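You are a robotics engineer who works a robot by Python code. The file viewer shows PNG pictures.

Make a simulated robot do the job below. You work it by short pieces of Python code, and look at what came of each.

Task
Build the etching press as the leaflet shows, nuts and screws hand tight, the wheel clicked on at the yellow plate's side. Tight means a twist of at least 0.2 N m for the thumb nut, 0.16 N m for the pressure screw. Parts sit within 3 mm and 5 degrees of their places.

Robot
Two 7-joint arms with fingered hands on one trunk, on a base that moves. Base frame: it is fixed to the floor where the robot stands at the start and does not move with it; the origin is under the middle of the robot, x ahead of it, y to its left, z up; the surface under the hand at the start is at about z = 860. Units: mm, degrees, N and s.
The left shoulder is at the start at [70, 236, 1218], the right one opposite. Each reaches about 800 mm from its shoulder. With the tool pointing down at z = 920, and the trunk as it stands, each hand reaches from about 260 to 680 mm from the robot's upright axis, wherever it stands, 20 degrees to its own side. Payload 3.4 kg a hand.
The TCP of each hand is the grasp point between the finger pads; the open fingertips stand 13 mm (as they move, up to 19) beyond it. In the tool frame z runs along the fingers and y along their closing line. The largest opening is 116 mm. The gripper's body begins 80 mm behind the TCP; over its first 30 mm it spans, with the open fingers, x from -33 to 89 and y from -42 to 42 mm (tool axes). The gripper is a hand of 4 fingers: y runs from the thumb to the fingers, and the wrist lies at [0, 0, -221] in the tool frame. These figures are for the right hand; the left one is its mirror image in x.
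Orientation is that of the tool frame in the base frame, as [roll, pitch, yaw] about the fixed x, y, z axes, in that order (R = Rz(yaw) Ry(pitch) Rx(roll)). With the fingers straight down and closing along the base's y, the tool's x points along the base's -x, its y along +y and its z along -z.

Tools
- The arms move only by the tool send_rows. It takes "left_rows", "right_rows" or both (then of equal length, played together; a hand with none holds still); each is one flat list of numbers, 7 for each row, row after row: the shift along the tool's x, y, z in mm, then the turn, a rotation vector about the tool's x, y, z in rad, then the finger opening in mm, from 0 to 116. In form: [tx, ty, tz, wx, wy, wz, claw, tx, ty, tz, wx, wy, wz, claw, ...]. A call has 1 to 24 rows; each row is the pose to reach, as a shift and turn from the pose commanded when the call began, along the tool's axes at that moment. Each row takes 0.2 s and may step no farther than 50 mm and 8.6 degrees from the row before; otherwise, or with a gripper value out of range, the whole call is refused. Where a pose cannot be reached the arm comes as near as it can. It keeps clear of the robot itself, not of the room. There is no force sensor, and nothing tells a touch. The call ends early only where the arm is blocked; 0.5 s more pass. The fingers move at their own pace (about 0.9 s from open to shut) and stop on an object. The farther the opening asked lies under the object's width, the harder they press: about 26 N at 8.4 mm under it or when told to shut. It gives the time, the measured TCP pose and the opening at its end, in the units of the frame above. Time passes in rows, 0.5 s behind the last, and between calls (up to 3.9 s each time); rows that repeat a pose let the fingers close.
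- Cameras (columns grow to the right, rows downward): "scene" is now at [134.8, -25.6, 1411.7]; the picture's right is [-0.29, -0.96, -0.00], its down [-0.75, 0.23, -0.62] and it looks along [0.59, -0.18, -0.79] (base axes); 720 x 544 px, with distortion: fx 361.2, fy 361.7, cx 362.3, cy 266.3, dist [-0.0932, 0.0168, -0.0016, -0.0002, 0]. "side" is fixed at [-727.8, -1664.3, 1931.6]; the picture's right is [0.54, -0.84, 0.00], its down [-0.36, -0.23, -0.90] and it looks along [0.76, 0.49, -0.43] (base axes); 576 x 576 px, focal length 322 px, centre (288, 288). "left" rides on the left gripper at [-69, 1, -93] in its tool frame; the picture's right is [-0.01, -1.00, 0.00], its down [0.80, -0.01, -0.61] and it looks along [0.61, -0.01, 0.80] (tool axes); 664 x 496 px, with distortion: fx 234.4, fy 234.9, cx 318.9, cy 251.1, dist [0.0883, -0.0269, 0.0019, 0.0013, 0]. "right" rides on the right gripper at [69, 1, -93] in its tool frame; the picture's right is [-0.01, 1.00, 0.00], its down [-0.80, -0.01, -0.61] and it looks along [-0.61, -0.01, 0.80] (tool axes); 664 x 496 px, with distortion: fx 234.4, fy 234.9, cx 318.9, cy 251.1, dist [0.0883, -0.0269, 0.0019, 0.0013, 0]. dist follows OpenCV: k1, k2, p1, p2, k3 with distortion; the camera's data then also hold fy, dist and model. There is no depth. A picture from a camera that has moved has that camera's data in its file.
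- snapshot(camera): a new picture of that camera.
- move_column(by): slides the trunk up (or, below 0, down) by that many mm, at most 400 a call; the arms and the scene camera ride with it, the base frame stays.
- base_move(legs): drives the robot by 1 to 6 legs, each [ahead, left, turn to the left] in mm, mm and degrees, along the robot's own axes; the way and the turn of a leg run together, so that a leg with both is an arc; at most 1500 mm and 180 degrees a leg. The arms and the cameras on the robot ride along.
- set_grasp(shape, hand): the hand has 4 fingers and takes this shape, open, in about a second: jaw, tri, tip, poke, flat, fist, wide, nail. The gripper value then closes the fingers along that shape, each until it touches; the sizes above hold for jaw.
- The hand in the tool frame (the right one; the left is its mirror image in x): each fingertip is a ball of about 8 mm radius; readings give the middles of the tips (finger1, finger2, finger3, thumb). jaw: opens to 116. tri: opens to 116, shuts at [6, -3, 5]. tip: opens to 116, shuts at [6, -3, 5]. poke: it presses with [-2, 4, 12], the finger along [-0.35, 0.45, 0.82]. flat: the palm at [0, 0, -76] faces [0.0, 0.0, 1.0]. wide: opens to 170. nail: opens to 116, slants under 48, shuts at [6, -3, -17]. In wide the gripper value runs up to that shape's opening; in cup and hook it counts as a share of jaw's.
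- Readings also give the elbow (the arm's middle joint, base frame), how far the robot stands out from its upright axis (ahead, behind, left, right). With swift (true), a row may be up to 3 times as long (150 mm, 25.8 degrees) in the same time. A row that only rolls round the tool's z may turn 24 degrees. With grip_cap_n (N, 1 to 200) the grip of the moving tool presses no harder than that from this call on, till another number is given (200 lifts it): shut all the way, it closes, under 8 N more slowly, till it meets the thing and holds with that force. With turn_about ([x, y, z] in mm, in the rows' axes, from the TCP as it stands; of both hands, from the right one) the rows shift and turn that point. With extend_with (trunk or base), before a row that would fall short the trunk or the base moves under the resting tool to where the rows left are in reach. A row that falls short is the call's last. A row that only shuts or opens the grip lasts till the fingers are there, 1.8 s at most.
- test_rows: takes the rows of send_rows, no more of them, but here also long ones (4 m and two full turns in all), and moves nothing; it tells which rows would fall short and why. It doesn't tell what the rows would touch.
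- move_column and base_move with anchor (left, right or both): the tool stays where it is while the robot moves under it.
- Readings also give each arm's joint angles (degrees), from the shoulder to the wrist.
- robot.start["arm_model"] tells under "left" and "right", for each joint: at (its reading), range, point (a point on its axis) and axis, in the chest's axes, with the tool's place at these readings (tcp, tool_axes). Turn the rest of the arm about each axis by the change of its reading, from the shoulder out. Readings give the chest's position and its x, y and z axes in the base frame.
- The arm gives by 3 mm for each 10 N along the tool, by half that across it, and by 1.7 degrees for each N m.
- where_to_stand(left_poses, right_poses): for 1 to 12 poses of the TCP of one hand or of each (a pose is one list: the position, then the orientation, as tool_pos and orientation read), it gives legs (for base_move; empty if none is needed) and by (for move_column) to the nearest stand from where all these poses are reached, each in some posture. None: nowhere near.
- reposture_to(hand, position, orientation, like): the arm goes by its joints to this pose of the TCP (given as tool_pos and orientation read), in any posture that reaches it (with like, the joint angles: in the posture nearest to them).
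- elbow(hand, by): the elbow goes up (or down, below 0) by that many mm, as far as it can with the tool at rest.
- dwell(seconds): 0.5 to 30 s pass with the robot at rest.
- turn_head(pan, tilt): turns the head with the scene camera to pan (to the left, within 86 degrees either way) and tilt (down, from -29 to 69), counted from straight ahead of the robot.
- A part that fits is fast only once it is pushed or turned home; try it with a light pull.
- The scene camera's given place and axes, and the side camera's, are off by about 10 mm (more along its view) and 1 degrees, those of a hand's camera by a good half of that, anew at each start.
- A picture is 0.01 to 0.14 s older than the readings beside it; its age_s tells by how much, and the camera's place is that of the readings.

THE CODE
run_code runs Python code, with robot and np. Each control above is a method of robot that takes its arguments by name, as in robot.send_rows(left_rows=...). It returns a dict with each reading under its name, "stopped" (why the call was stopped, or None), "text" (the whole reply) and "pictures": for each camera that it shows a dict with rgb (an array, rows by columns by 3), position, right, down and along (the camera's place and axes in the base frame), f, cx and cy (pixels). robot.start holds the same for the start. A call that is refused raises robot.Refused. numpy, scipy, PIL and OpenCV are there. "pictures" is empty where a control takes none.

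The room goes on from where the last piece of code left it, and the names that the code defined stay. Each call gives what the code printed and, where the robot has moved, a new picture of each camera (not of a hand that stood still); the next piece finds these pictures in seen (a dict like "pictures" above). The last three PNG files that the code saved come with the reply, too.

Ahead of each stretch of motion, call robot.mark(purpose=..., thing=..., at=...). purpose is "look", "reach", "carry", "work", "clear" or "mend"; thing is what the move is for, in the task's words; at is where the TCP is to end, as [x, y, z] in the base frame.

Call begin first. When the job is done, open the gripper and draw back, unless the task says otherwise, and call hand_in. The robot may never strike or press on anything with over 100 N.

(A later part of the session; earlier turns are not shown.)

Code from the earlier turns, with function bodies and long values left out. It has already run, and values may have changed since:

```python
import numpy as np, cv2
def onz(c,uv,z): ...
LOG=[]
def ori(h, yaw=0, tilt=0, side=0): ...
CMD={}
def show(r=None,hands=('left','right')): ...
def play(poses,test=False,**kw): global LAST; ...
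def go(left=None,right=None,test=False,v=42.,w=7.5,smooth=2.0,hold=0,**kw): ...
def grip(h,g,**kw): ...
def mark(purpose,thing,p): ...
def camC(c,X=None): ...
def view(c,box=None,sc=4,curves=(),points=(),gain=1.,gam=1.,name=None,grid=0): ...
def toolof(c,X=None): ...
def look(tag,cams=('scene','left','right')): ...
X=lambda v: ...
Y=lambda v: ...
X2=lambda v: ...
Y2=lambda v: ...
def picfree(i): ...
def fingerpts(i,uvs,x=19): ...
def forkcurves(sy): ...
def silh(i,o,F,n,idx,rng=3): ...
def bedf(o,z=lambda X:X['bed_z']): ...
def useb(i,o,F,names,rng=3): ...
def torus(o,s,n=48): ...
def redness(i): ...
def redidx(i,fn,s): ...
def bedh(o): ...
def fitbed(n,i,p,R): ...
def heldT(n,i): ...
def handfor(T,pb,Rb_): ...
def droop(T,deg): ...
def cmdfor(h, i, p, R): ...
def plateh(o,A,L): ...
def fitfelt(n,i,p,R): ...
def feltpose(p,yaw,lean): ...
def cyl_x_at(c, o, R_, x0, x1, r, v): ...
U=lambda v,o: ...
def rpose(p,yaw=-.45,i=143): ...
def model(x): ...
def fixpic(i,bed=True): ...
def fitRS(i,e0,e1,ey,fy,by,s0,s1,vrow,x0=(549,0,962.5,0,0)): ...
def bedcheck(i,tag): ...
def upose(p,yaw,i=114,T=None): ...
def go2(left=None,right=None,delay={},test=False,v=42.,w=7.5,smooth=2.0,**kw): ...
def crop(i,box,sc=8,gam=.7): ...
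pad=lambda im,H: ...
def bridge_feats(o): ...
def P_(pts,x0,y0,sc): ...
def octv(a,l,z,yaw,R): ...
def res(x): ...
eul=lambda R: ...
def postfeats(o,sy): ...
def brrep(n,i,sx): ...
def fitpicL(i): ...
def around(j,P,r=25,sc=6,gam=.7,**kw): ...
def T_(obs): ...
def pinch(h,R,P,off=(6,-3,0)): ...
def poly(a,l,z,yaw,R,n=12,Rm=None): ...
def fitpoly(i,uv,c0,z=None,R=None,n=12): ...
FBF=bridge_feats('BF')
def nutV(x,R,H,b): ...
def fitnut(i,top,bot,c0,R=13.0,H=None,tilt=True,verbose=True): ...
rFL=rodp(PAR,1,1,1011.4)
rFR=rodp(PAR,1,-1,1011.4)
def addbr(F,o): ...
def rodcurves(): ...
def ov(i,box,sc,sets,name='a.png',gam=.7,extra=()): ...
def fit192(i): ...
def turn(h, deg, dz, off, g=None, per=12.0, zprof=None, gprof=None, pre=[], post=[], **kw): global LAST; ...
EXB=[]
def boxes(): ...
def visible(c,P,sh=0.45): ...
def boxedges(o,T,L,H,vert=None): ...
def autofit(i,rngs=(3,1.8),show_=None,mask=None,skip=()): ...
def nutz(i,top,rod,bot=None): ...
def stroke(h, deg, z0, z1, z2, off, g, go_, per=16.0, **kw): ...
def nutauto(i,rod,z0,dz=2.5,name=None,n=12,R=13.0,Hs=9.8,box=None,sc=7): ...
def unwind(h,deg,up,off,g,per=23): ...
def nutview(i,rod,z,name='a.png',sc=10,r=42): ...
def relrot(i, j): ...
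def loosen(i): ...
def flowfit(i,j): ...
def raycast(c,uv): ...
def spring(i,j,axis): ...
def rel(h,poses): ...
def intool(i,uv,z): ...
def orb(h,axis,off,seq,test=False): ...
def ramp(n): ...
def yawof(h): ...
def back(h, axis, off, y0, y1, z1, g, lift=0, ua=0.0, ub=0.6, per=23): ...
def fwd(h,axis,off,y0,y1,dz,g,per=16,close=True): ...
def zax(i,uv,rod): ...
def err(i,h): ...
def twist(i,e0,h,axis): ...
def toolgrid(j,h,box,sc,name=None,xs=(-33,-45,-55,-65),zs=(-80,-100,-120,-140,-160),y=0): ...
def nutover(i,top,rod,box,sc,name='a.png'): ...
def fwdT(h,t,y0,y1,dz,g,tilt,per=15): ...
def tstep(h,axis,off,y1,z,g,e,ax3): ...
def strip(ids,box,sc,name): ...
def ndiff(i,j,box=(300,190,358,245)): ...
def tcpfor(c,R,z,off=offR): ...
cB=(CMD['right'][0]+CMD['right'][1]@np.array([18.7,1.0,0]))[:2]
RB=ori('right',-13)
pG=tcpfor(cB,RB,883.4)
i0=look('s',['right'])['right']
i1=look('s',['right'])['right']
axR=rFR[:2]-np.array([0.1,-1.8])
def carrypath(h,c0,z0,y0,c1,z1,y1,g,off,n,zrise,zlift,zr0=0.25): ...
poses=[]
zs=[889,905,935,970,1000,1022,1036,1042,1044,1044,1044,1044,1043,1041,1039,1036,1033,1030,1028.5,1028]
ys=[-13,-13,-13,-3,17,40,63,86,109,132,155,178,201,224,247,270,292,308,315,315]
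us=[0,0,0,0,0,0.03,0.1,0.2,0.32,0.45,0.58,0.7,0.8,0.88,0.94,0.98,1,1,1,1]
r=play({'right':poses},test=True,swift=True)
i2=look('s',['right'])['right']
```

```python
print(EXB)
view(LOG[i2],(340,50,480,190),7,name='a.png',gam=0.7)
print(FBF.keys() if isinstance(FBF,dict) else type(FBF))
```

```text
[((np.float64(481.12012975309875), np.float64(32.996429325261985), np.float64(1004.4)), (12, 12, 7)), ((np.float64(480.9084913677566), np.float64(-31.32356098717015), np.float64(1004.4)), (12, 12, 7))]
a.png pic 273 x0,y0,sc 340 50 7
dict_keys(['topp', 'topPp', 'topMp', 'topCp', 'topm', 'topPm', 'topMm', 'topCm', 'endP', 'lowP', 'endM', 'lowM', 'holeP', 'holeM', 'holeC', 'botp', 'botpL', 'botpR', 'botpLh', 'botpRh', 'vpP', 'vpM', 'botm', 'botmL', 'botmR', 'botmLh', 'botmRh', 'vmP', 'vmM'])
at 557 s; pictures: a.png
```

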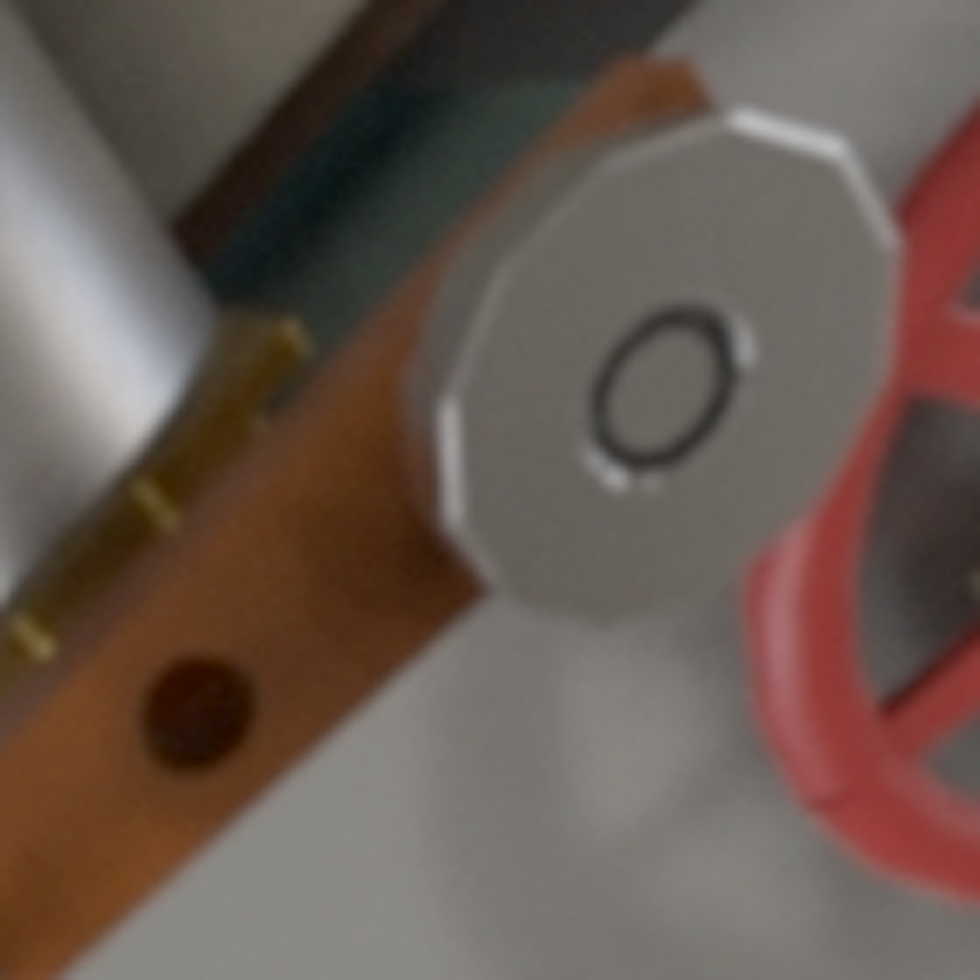

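```python
EXB.append(((rFL[0],rFL[1],1004.4),(13,13,7.2)))
pt,Rt=autofit(i2,show_=((250,30,500,240),4,'b.png'))
uvL=np.array([340+665/7,50+389/7]); uvC=np.array([340+198/7,50+714/7])
c=camC(LOG[i2]); ptool,Rtool=toolof(LOG[i2]); print(ptool, eul(Rtool) if False else '')
print('rodL',onz(c,uvL,1011.4)[0],'true',rFL); print('hole',onz(c,uvC,997.35)[0], 'true',(617.35,0.16))
# translation-only solve with commanded rotation
from scipy.optimize import least_squares
def ptfit(i,uvs,P,p0,R0,zprior=None):
    c=camC(LOG[i]); p,R=toolof(LOG[i])
    dirs=[]; 
    for uv in uvs:
        a=intool(i,uv,0.0); b=intool(i,uv,50.0); dirs.append((a,b))
    def f(x):
        r=[]
        for (a,b),X in zip(dirs,P):
            A=x+R0@a; B=x+R0@b; d=(B-A)/np.linalg.norm(B-A); v=np.array(X)-A; r+=list(v-d*(v@d))
        if zprior is not None: r.append((x[2]-zprior[0])*0.15/zprior[1])
        return r
    s=least_squares(f,p0); return s.x,np.round(s.fun,2)
print(ptfit(i2,[uvL,uvC],[[*rFL[:2],1011.4],[617.35,0.16,997.35]],CMD['right'][0],CMD['right'][1]))
print(ptfit(i2,[uvL,uvC],[[*rFL[:2],1011.4],[617.35,0.16,997.35]],CMD['right'][0],CMD['right'][1],(1028.2,0.5)))
uvN=np.array([280+386/8,170+392/8]); print(intool(i2,uvN,-0.5))
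```

```text
rms px 0.447 n 6
b.png pic 273 x0,y0,sc 250 30 4
273 right true [ 630.63  -43.61 1030.54] -cmd [ 0.31 -0.27  2.54] [ 0.23  0.08 -0.14]
[ 630.63  -43.61 1030.54] 
rodL [ 618.94   33.51 1011.4 ] true [ 617.27   32.55 1011.4 ]
hole [617.9    1.52 997.35] true (617.35, 0.16)
(array([ 629.34,  -44.67, 1031.64]), array([-0.46,  0.08, -0.15,  0.46, -0.08,  0.15]))
(array([ 630.2 ,  -44.49, 1029.11]), array([-0.42,  0.4 , -0.07,  0.42, -0.4 ,  0.16,  0.27]))
[18.73  0.55 -0.43]
at 557 s; pictures: b.png
```

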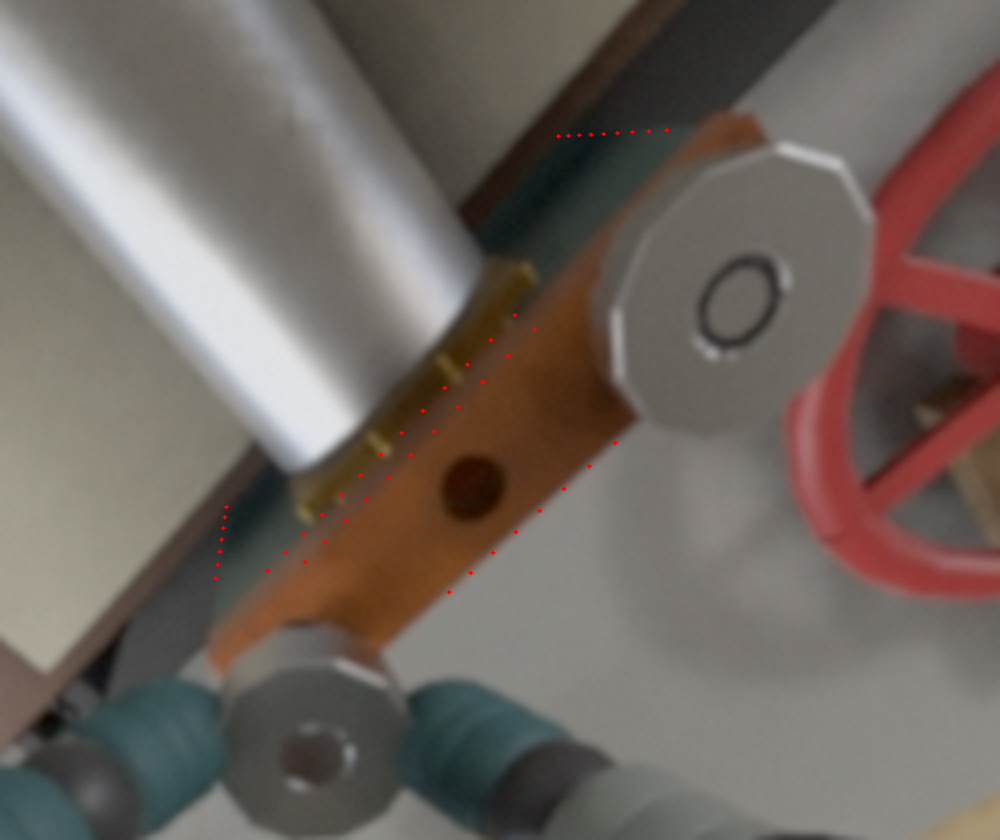

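```python
p0,R0,_=CMD['right']
p1=p0+[-0.3,-1.2,-1]
play({'right':[(p1,R0,14),(p1+[0,0,-2],R0,14),(p1+[0,0,-4.5],R0,14),(p1+[0,0,-7],R0,14)]})
show(hands=['right'])
i3=look('s',['right'])['right']; loosen(i3); autofit(i3)
view(LOG[i3],(280,170,380,270),8,name='a.png',gam=0.75)
```

```text
right pos [ 629.4  -46.  1019.9] z [-0.    0.01 -1.  ] y [0.71 0.7  0.  ] gap 18.0 | vs cmd [-0.6 -1.5 -0.1] [ 0.35  0.07 -0.2 ] q [88, 22, -79, 84, -93, 100, -157]
t 559.1 stand [125.1 -36.4   5.3] chest z 1195.1 stopped None
s {'right': 274}
rms px 0.598 n 6
274 right true [ 630.    -45.61 1022.5 ] -cmd [-0.02 -1.08  2.5 ] [ 0.35 -0.03 -0.38]
a.png pic 274 x0,y0,sc 280 170 8
at 559 s; pictures: scene, right, side, a.png
```

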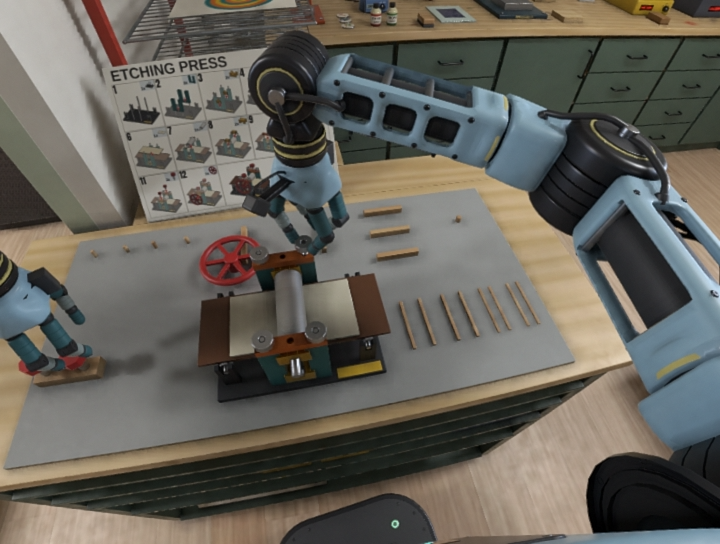

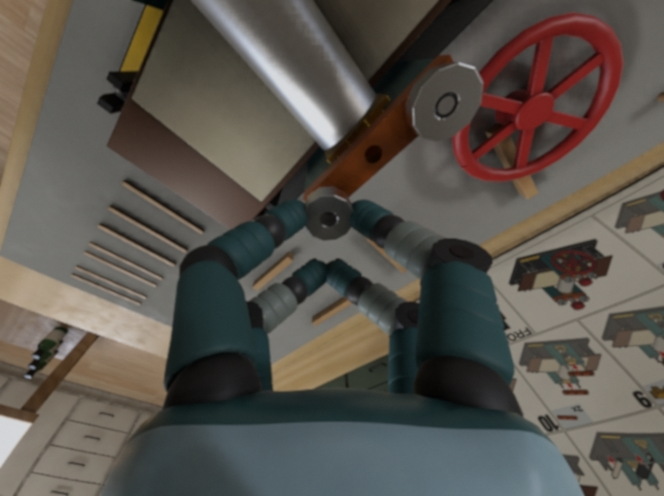

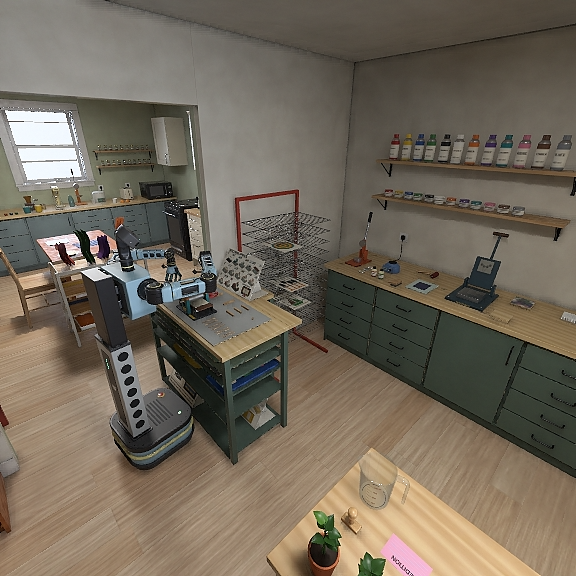

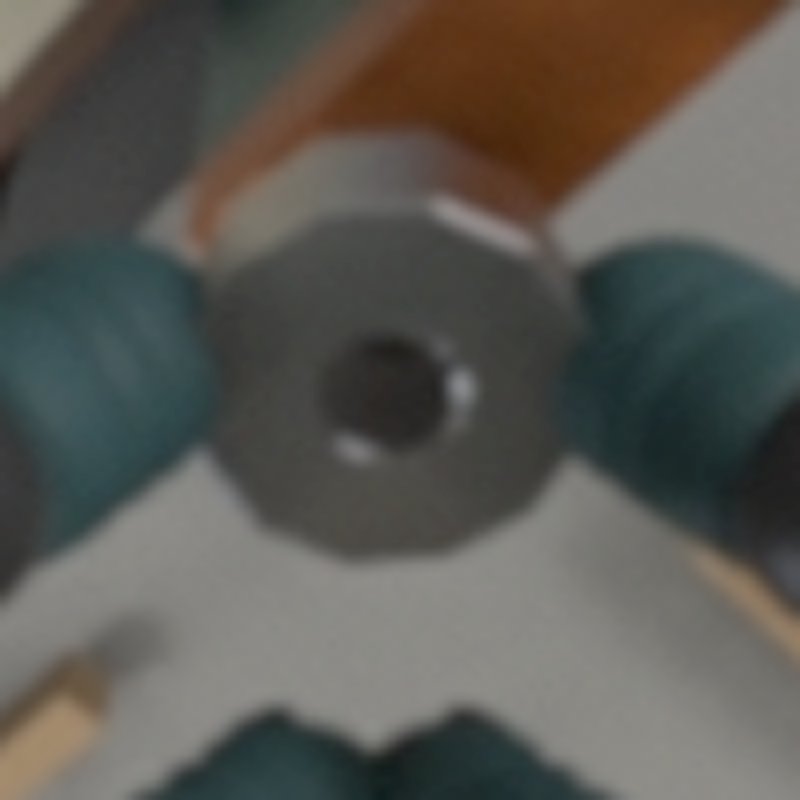

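```python
p0,R0,_=CMD['right']
play({'right':[(p0+[0,0,-2.5],R0,14),(p0+[0,0,-5],R0,14),(p0+[0,0,-6.6],R0,14)]})
show(hands=['right'])
i4=look('s',['right'])['right']; loosen(i4); autofit(i4)
view(LOG[i4],(280,170,380,270),8,name='a.png',gam=0.75)
```

```text
right pos [ 630.5  -45.8 1015.2] z [-0.    0.01 -1.  ] y [0.71 0.7  0.  ] gap 17.9 | vs cmd [ 0.5 -1.3  1.8] [ 0.35  0.07 -0.3 ] q [88, 22, -80, 85, -93, 99, -157]
t 560.2 stand [125.1 -36.4   5.3] chest z 1195.6 stopped None
s {'right': 275}
rms px 0.566 n 6
275 right true [ 630.32  -45.69 1016.54] -cmd [ 0.3  -1.16  3.14] [ 0.41 -0.06 -0.29]
a.png pic 275 x0,y0,sc 280 170 8
at 560 s; pictures: scene, right, side, a.png
```

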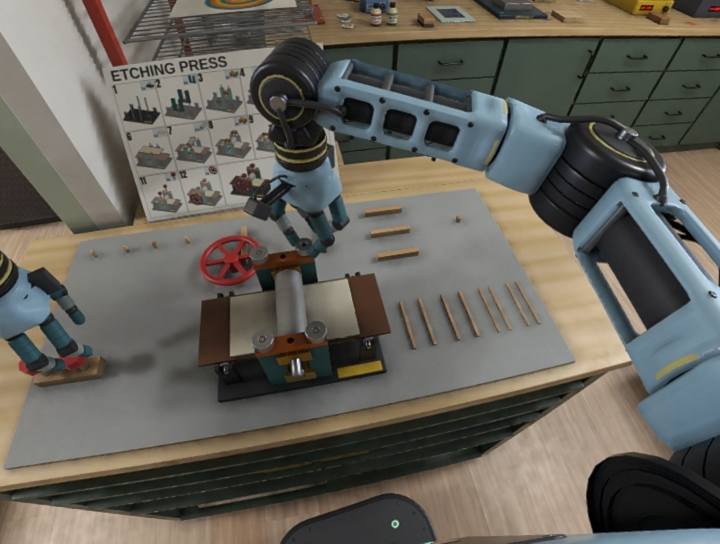

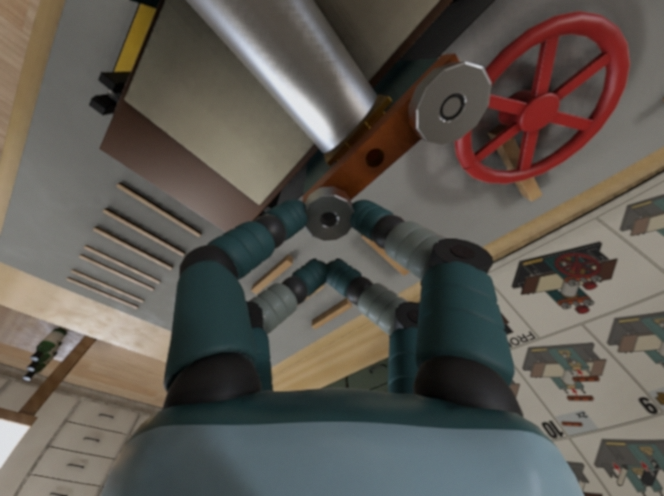

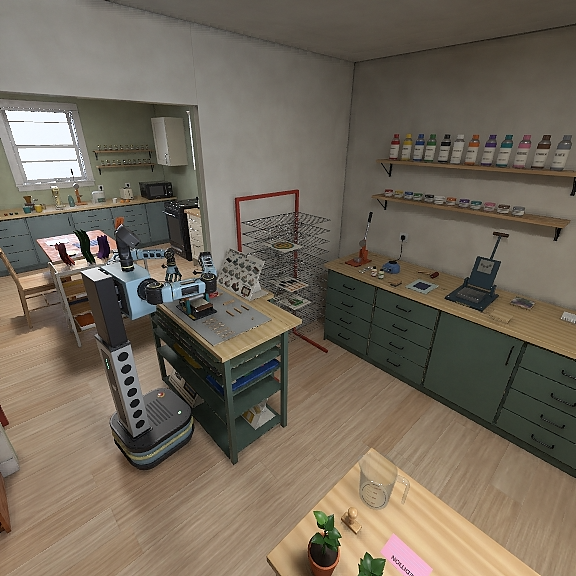

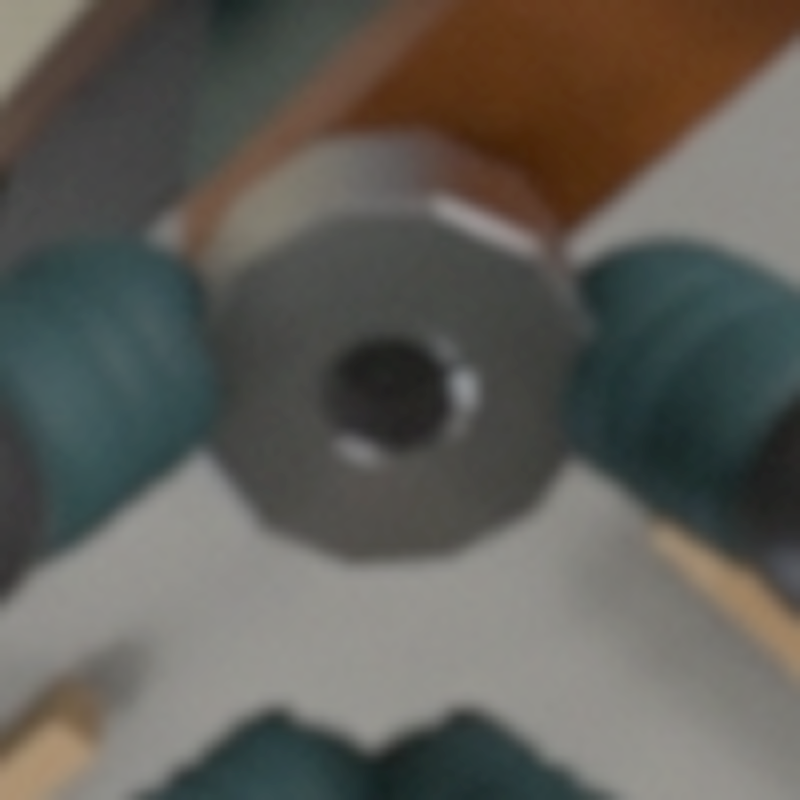

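```python
offB=np.array([18.8,0.6,0])
p0,R0,_=CMD['right']
axR=(p0+R0@offB)[:2]+[0.1,-0.1]; print(axR)
mark('work','thumb nut',tcpfor(axR,ori('right',0),1012.3,offB))
fwd('right',axR,offB,315,0,1.1,14,close=False)
show(hands=['right'])
i5=look('s',['right'])['right']; loosen(i5); autofit(i5,show_=((100,0,600,330),2,'b.png'))
view(LOG[i5],(280,170,380,270),8,name='a.png',gam=0.75)
```

```text
[617.25 -30.92]
right pos [ 637.   -31.6 1013.3] z [-0.  0. -1.] y [ 0.01  1.   -0.  ] gap 17.2 | vs cmd [ 0.9 -0.1  1. ] [ 0.   0.2 -0.3] q [84, 18, -74, 80, -99, 103, 157]
t 565.0 stand [125.1 -36.4   5.3] chest z 1195.7 stopped None
s {'right': 276}
rms px 0.202 n 6
b.png pic 276 x0,y0,sc 100 0 2
276 right true [ 636.05  -32.24 1014.15] -cmd [-0.   -0.72  1.85] [-0.08  0.27 -0.31]
a.png pic 276 x0,y0,sc 280 170 8
at 565 s; pictures: scene, right, side, b.png, a.png
```

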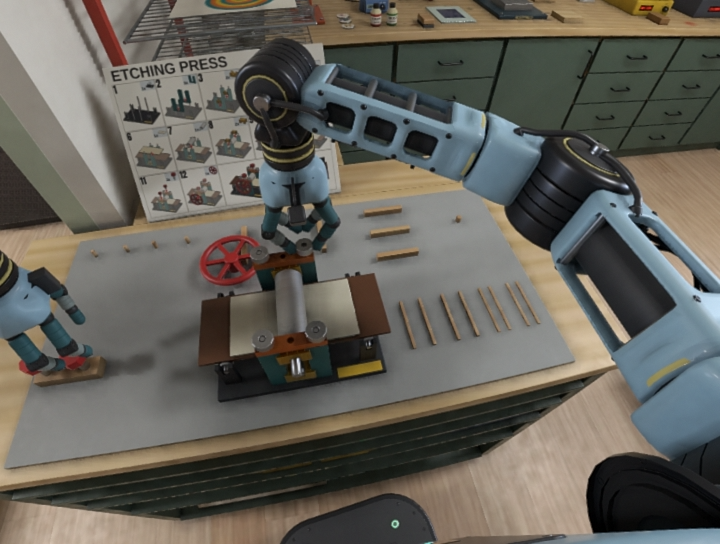

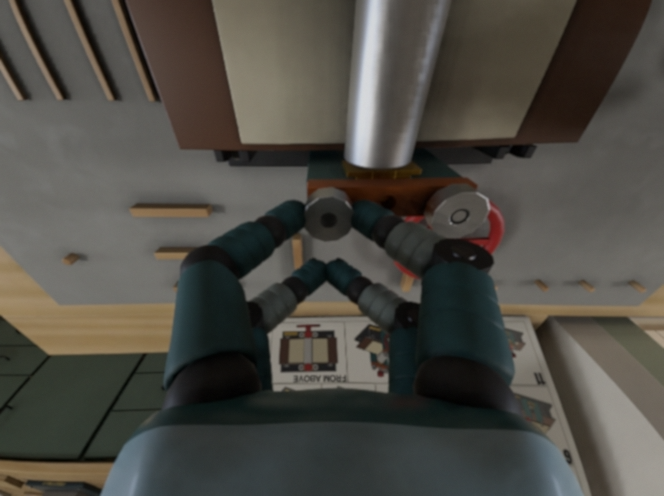

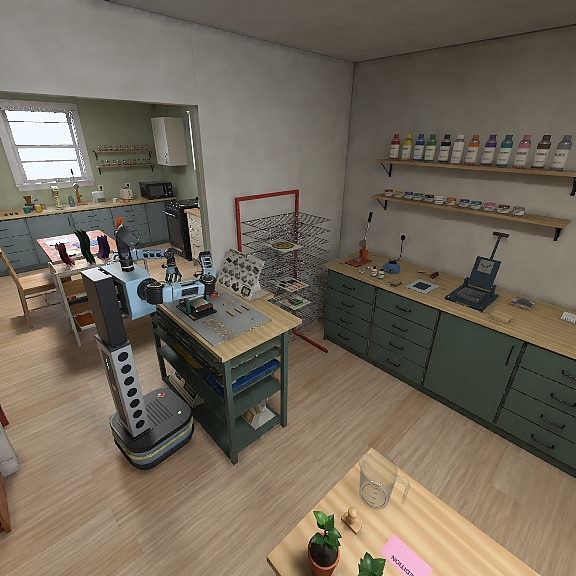

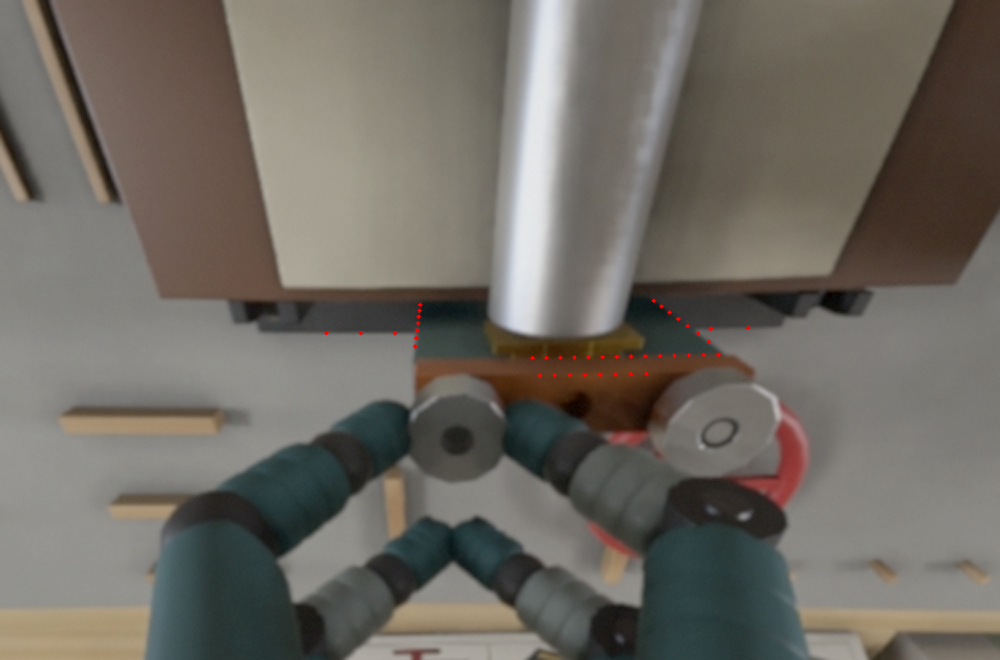

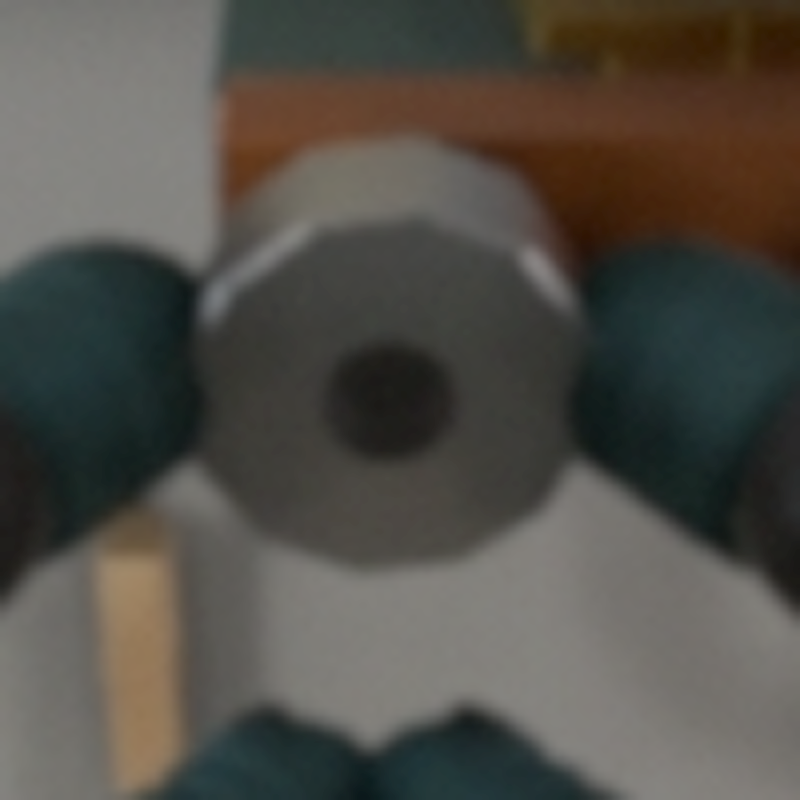

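```python
back('right',axR,offB,0,315,1011.6,35,lift=15)
show(hands=['right'])
i6=look('s',['right'])['right']; loosen(i6); autofit(i6)
view(LOG[i6],(280,170,380,270),8,name='a.png',gam=0.75)
```

```text
right pos [ 628.4  -45.7 1010.5] z [ 0. -0. -1.] y [0.71 0.71 0.  ] gap 35.5 | vs cmd [-1.7 -1.1 -1.1] [-0.21 -0.21  0.1 ] q [88, 22, -80, 85, -93, 99, -157]
t 569.7 stand [125.1 -36.4   5.3] chest z 1193.2 stopped None
s {'right': 277}
rms px 0.54 n 6
277 right true [ 630.1   -47.18 1013.31] -cmd [-0.02 -2.54  1.71] [-0.26 -0.29  0.  ]
a.png pic 277 x0,y0,sc 280 170 8
at 570 s; pictures: scene, right, side, a.png
```

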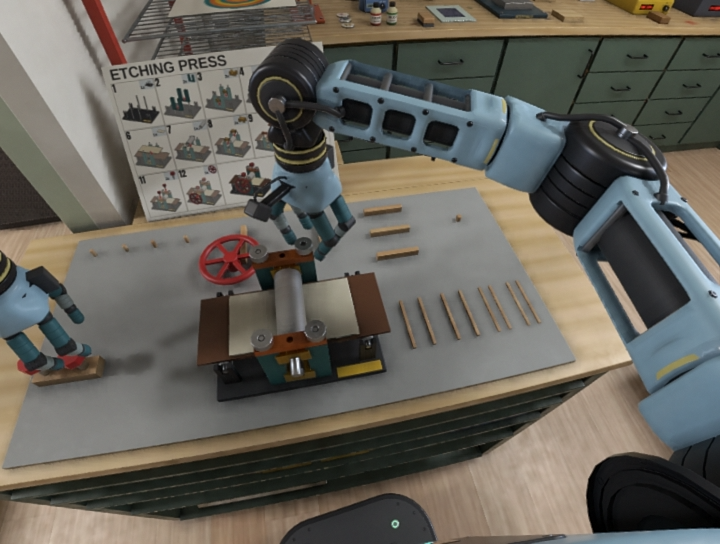

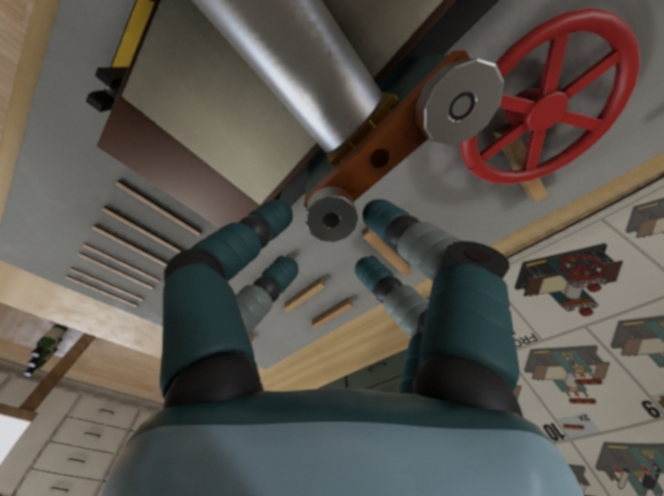

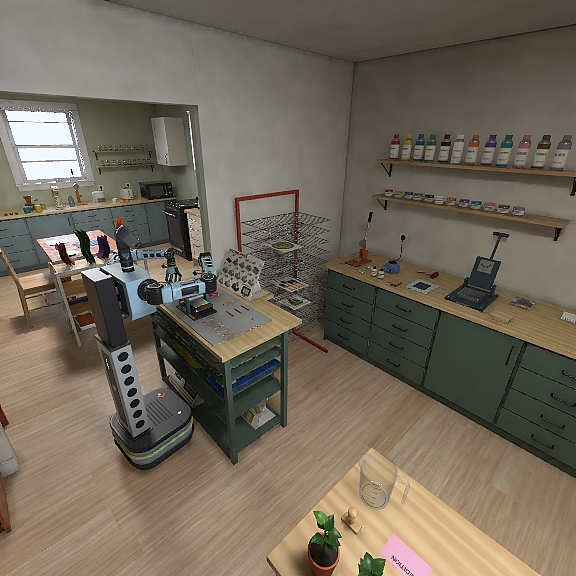

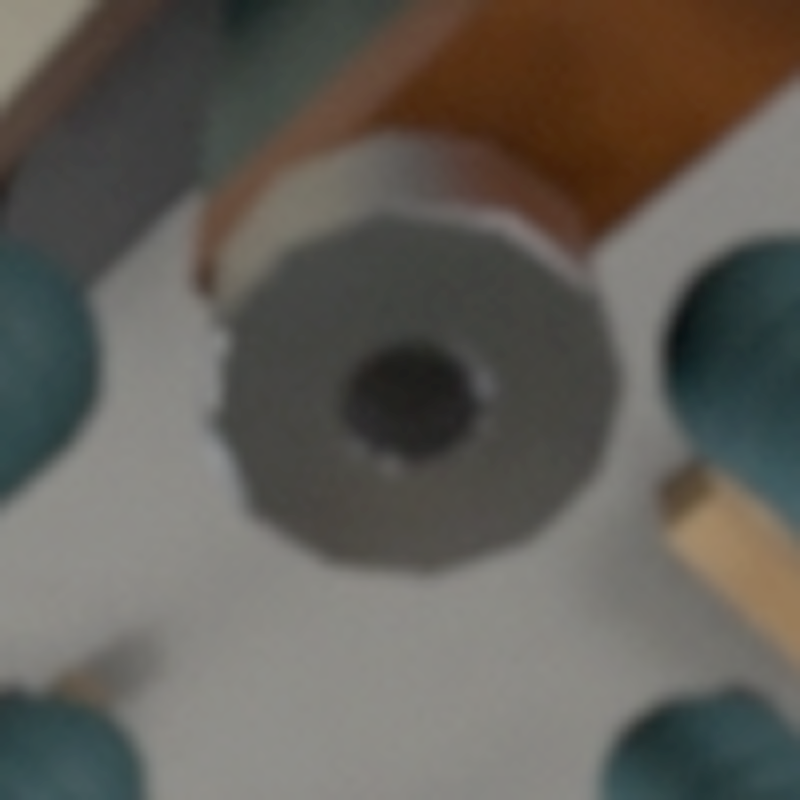

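```python
axR=axR+[0.2,0.7]
fwd('right',axR,offB,315,-5,1.0,14)
show(hands=['right'])
i1=look('s',['right'])['right']
back('right',axR,offB,-5,315,1010.6,35,lift=15)
show(hands=['right'])
i2=look('s',['right'])['right']; loosen(i2); autofit(i2)
strip([i1,i2],(285,175,375,265),7,'a.png')
```

```text
right pos [ 634.6  -33.2 1011. ] z [ 0. -0. -1.] y [ 0.09  1.   -0.  ] gap 17.6 | vs cmd [-1.6 -0.7  0.4] [-0.01 -0.1   0.  ] q [84, 18, -75, 81, -98, 102, 162]
t 575.5 stand [125.  -36.4   5.3] chest z 1193.2 stopped None
s {'right': 278}
right pos [ 629.8  -45.3 1009.4] z [ 0.01  0.   -1.  ] y [0.71 0.71 0.01] gap 35.8 | vs cmd [-0.6 -1.4 -1.2] [ 0.14 -0.28  0.1 ] q [88, 22, -80, 85, -93, 98, -157]
t 580.2 stand [125.1 -36.4   5.3] chest z 1193.2 stopped None
s {'right': 279}
rms px 0.479 n 6
279 right true [ 630.13  -46.1  1012.89] -cmd [-0.19 -2.16  2.29] [ 0.08 -0.36 -0.01]
at 580 s; pictures: scene, side, a.png
```

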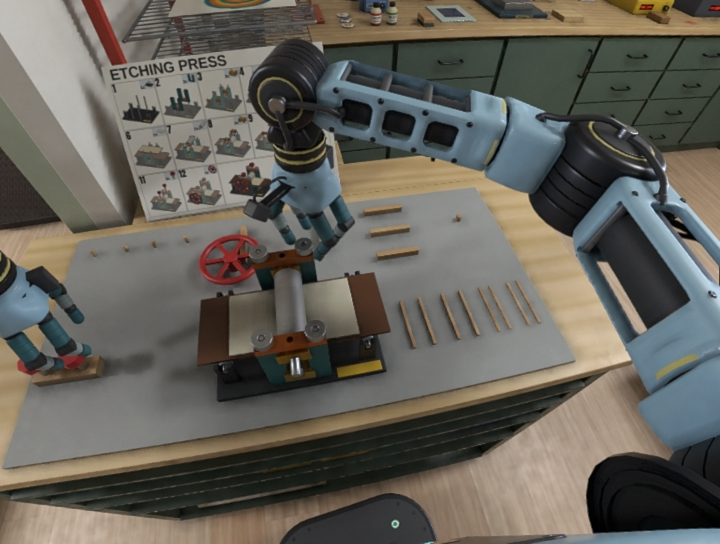

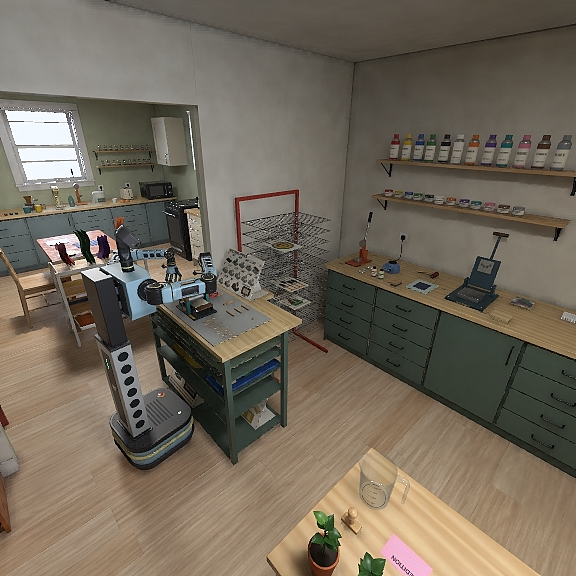

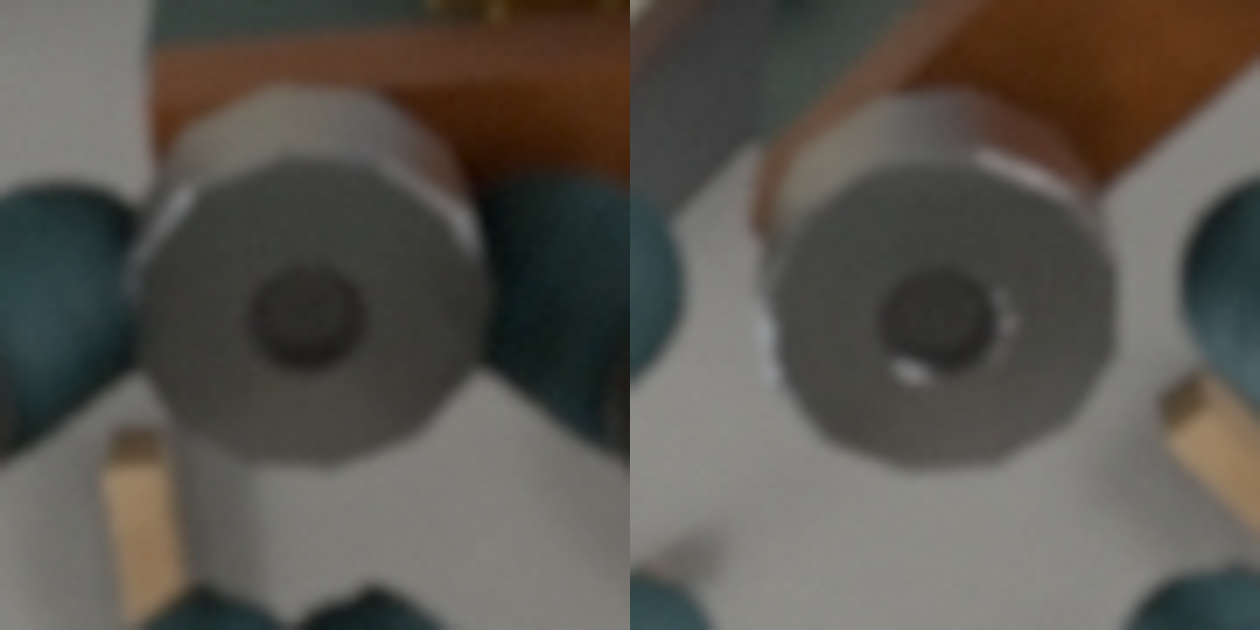

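```python
fwd('right',axR,offB,315,-5,1.0,14)
show(hands=['right'])
i1=look('s',['right'])['right']
back('right',axR,offB,-5,262,1009.6,35,lift=15,ub=0.7)
show(hands=['right'])
i2=look('s',['right'])['right']; loosen(i2); autofit(i2)
strip([i1,i2],(285,175,375,265),7,'a.png')
```

```text
right pos [ 633.8  -33.4 1010. ] z [-0.  0. -1.] y [0.09 1.   0.  ] gap 19.6 | vs cmd [-2.3 -0.9  0.4] [ 0.01  0.1  -0.1 ] q [81, 18, -72, 81, -101, 104, 161]
t 586.0 stand [125.  -36.4   5.3] chest z 1198.3 stopped None
s {'right': 280}
right pos [ 614.3  -50.  1009.1] z [ 0.  0. -1.] y [ 0.99 -0.14 -0.  ] gap 35.2 | vs cmd [ 0.1 -1.2 -0.5] [ 0.1  -0.01 -0.1 ] q [88, 24, -80, 89, -92, 99, -102]
t 590.4 stand [125.1 -36.4   5.3] chest z 1192.1 stopped None
s {'right': 281}
rms px 0.872 n 6
281 right true [ 614.52  -50.51 1010.19] -cmd [ 0.28 -1.76  0.59] [ 0.14  0.2  -0.03]
at 590 s; pictures: scene, right, side, a.png
```

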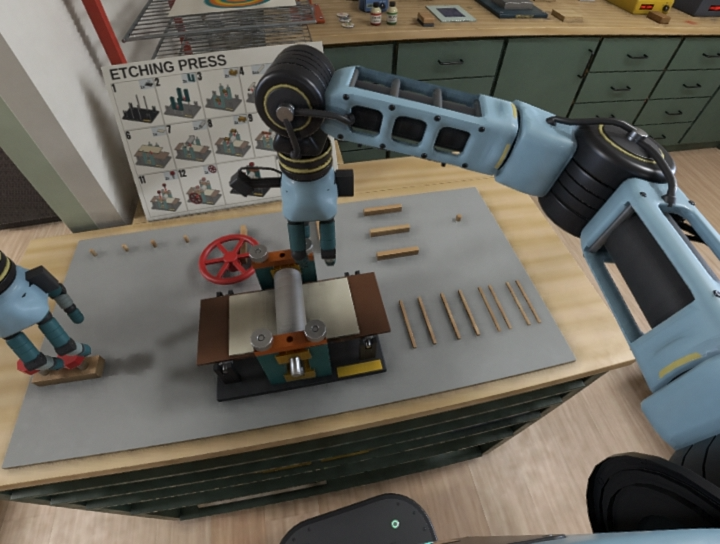

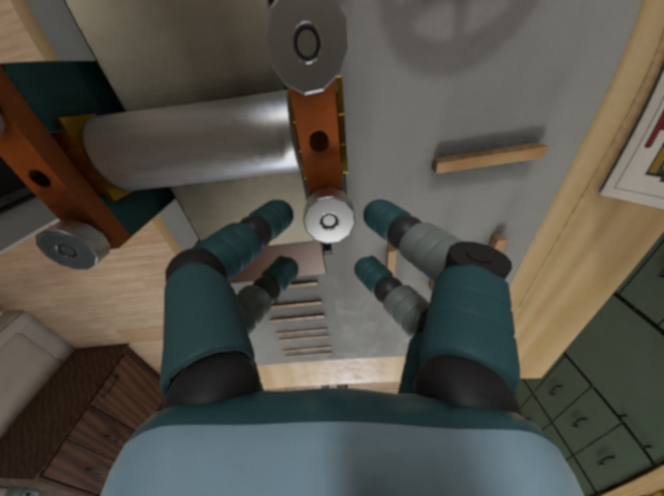

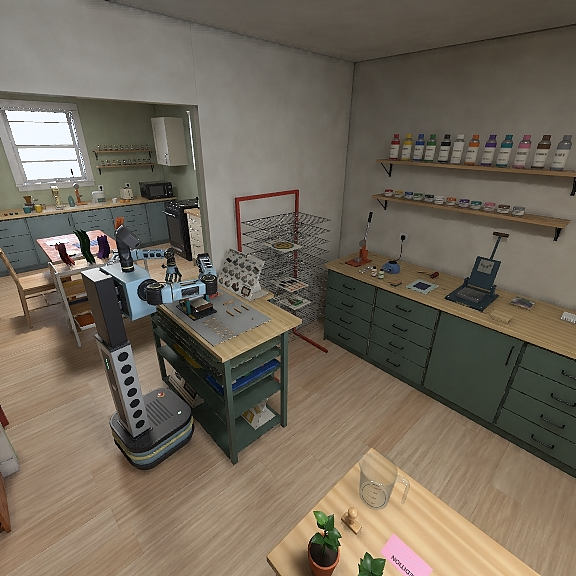

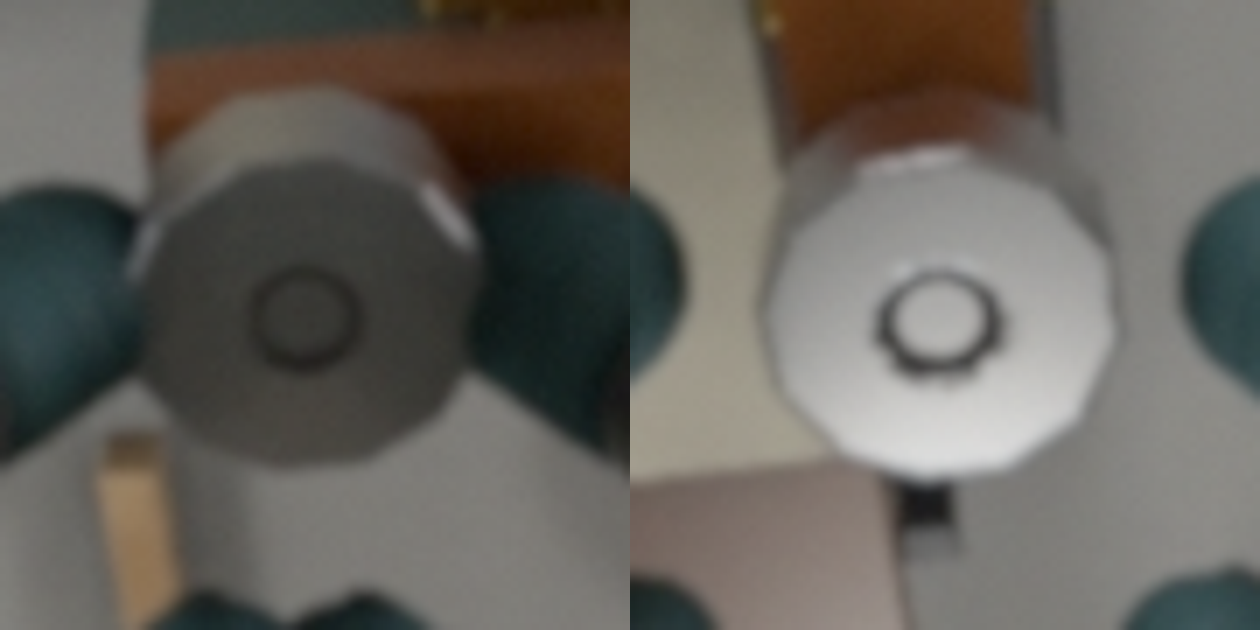

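```python
axR=np.array([617.35,-30.5])
fwd('right',axR,offB,262,52,0.3,0)
show(hands=['right'])
i1=look('s',['right'])['right']; loosen(i1); autofit(i1)
z=CMD['right'][0][2]; yy=52; ax3=np.array([*rFR[:2],1011.4]); e1=err(i1,'right')
ims=[i1]
strip([i2]+ims,(295,185,365,255),7,'a.png')
```

```text
right pos [ 632.5  -12.3 1010.5] z [ 0.    0.01 -1.  ] y [-0.79  0.62  0.  ] gap 12.5 | vs cmd [3.1 3.8 1.2] [ 0.46 -0.23 -0.1 ] q [86, 16, -78, 80, -96, 100, 107]
t 594.8 stand [125.2 -36.4   5.3] chest z 1191.4 stopped None
s {'right': 282}
rms px 0.399 n 6
282 right true [ 632.21  -12.18 1008.83] -cmd [ 2.81  3.87 -0.47] [ 0.76 -0.13 -0.23]
at 595 s; pictures: scene, right, side, a.png
```

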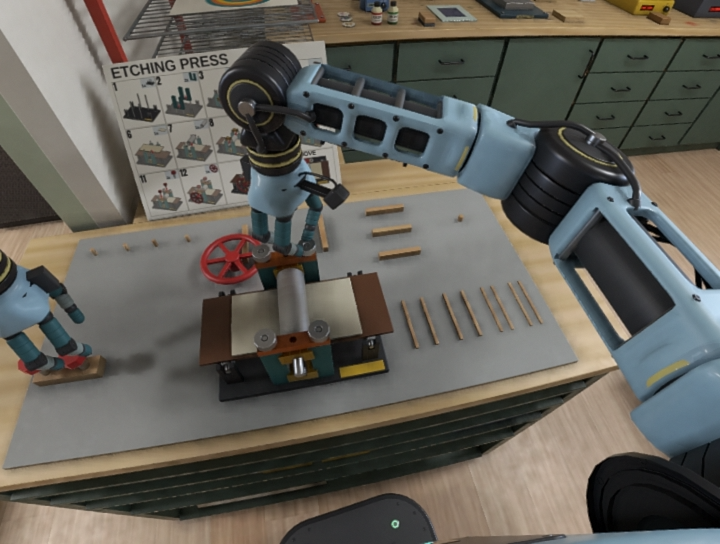

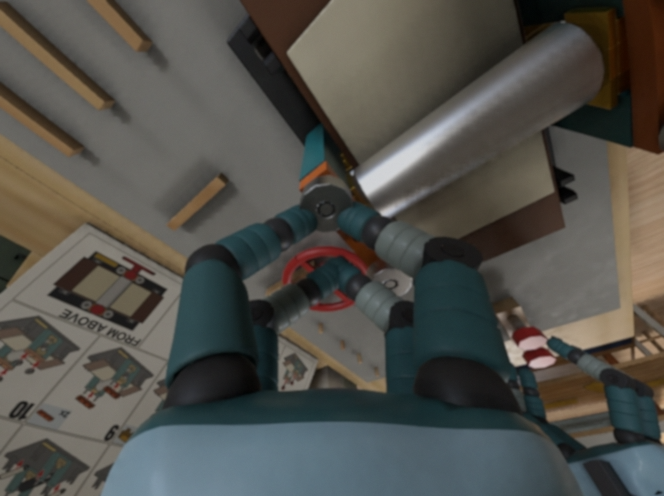

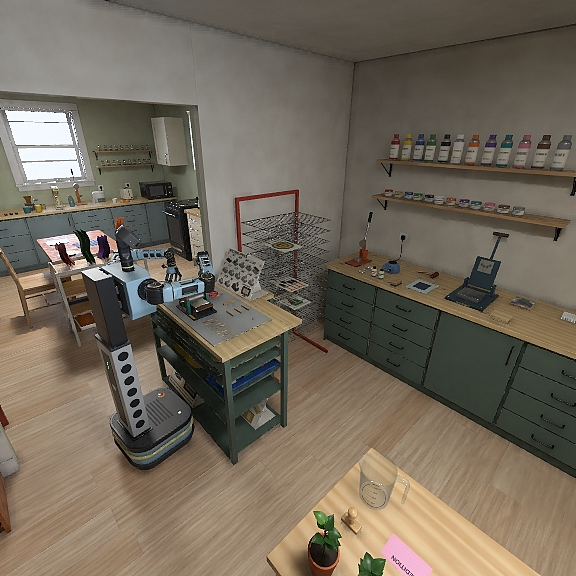

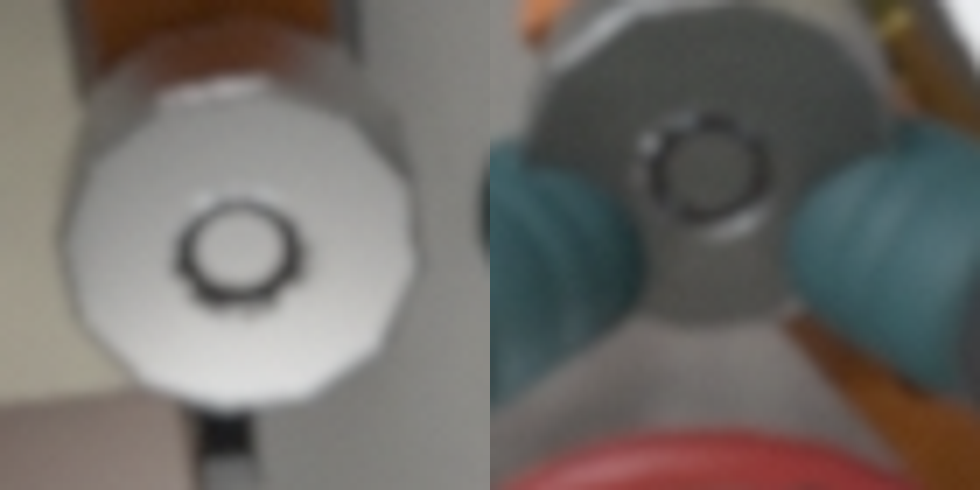

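```python
mark('mend','thumb nut',tcpfor(axR,ori('right',30),1011,offB))
orb('right',axR,offB,[(52,z,18),(52,z+1,24),(52,z+4,27),(50,z+9,28),(44,z+12,30),(37,z+10,32),(30,z+5,33),(28,z+1,33)])
show(hands=['right'])
j=look('s',['right'])['right']; loosen(j); autofit(j)
view(LOG[j],(280,170,380,270),8,name='a.png',gam=0.7)
```

```text
right pos [ 633.1  -23.9 1010.2] z [-0. -0. -1.] y [-0.47  0.88 -0.  ] gap 32.4 | vs cmd [-1.2 -1.6 -0.1] [-0.05  0.09  0.1 ] q [86, 17, -77, 80, -96, 101, 129]
t 597.8 stand [125.1 -36.4   5.3] chest z 1191.0 stopped None
s {'right': 283}
rms px 0.12 n 6
283 right true [ 633.14  -23.53 1010.39] -cmd [-1.09 -1.33  0.09] [-0.12  0.09  0.15]
a.png pic 283 x0,y0,sc 280 170 8
at 598 s; pictures: scene, right, side, a.png
```

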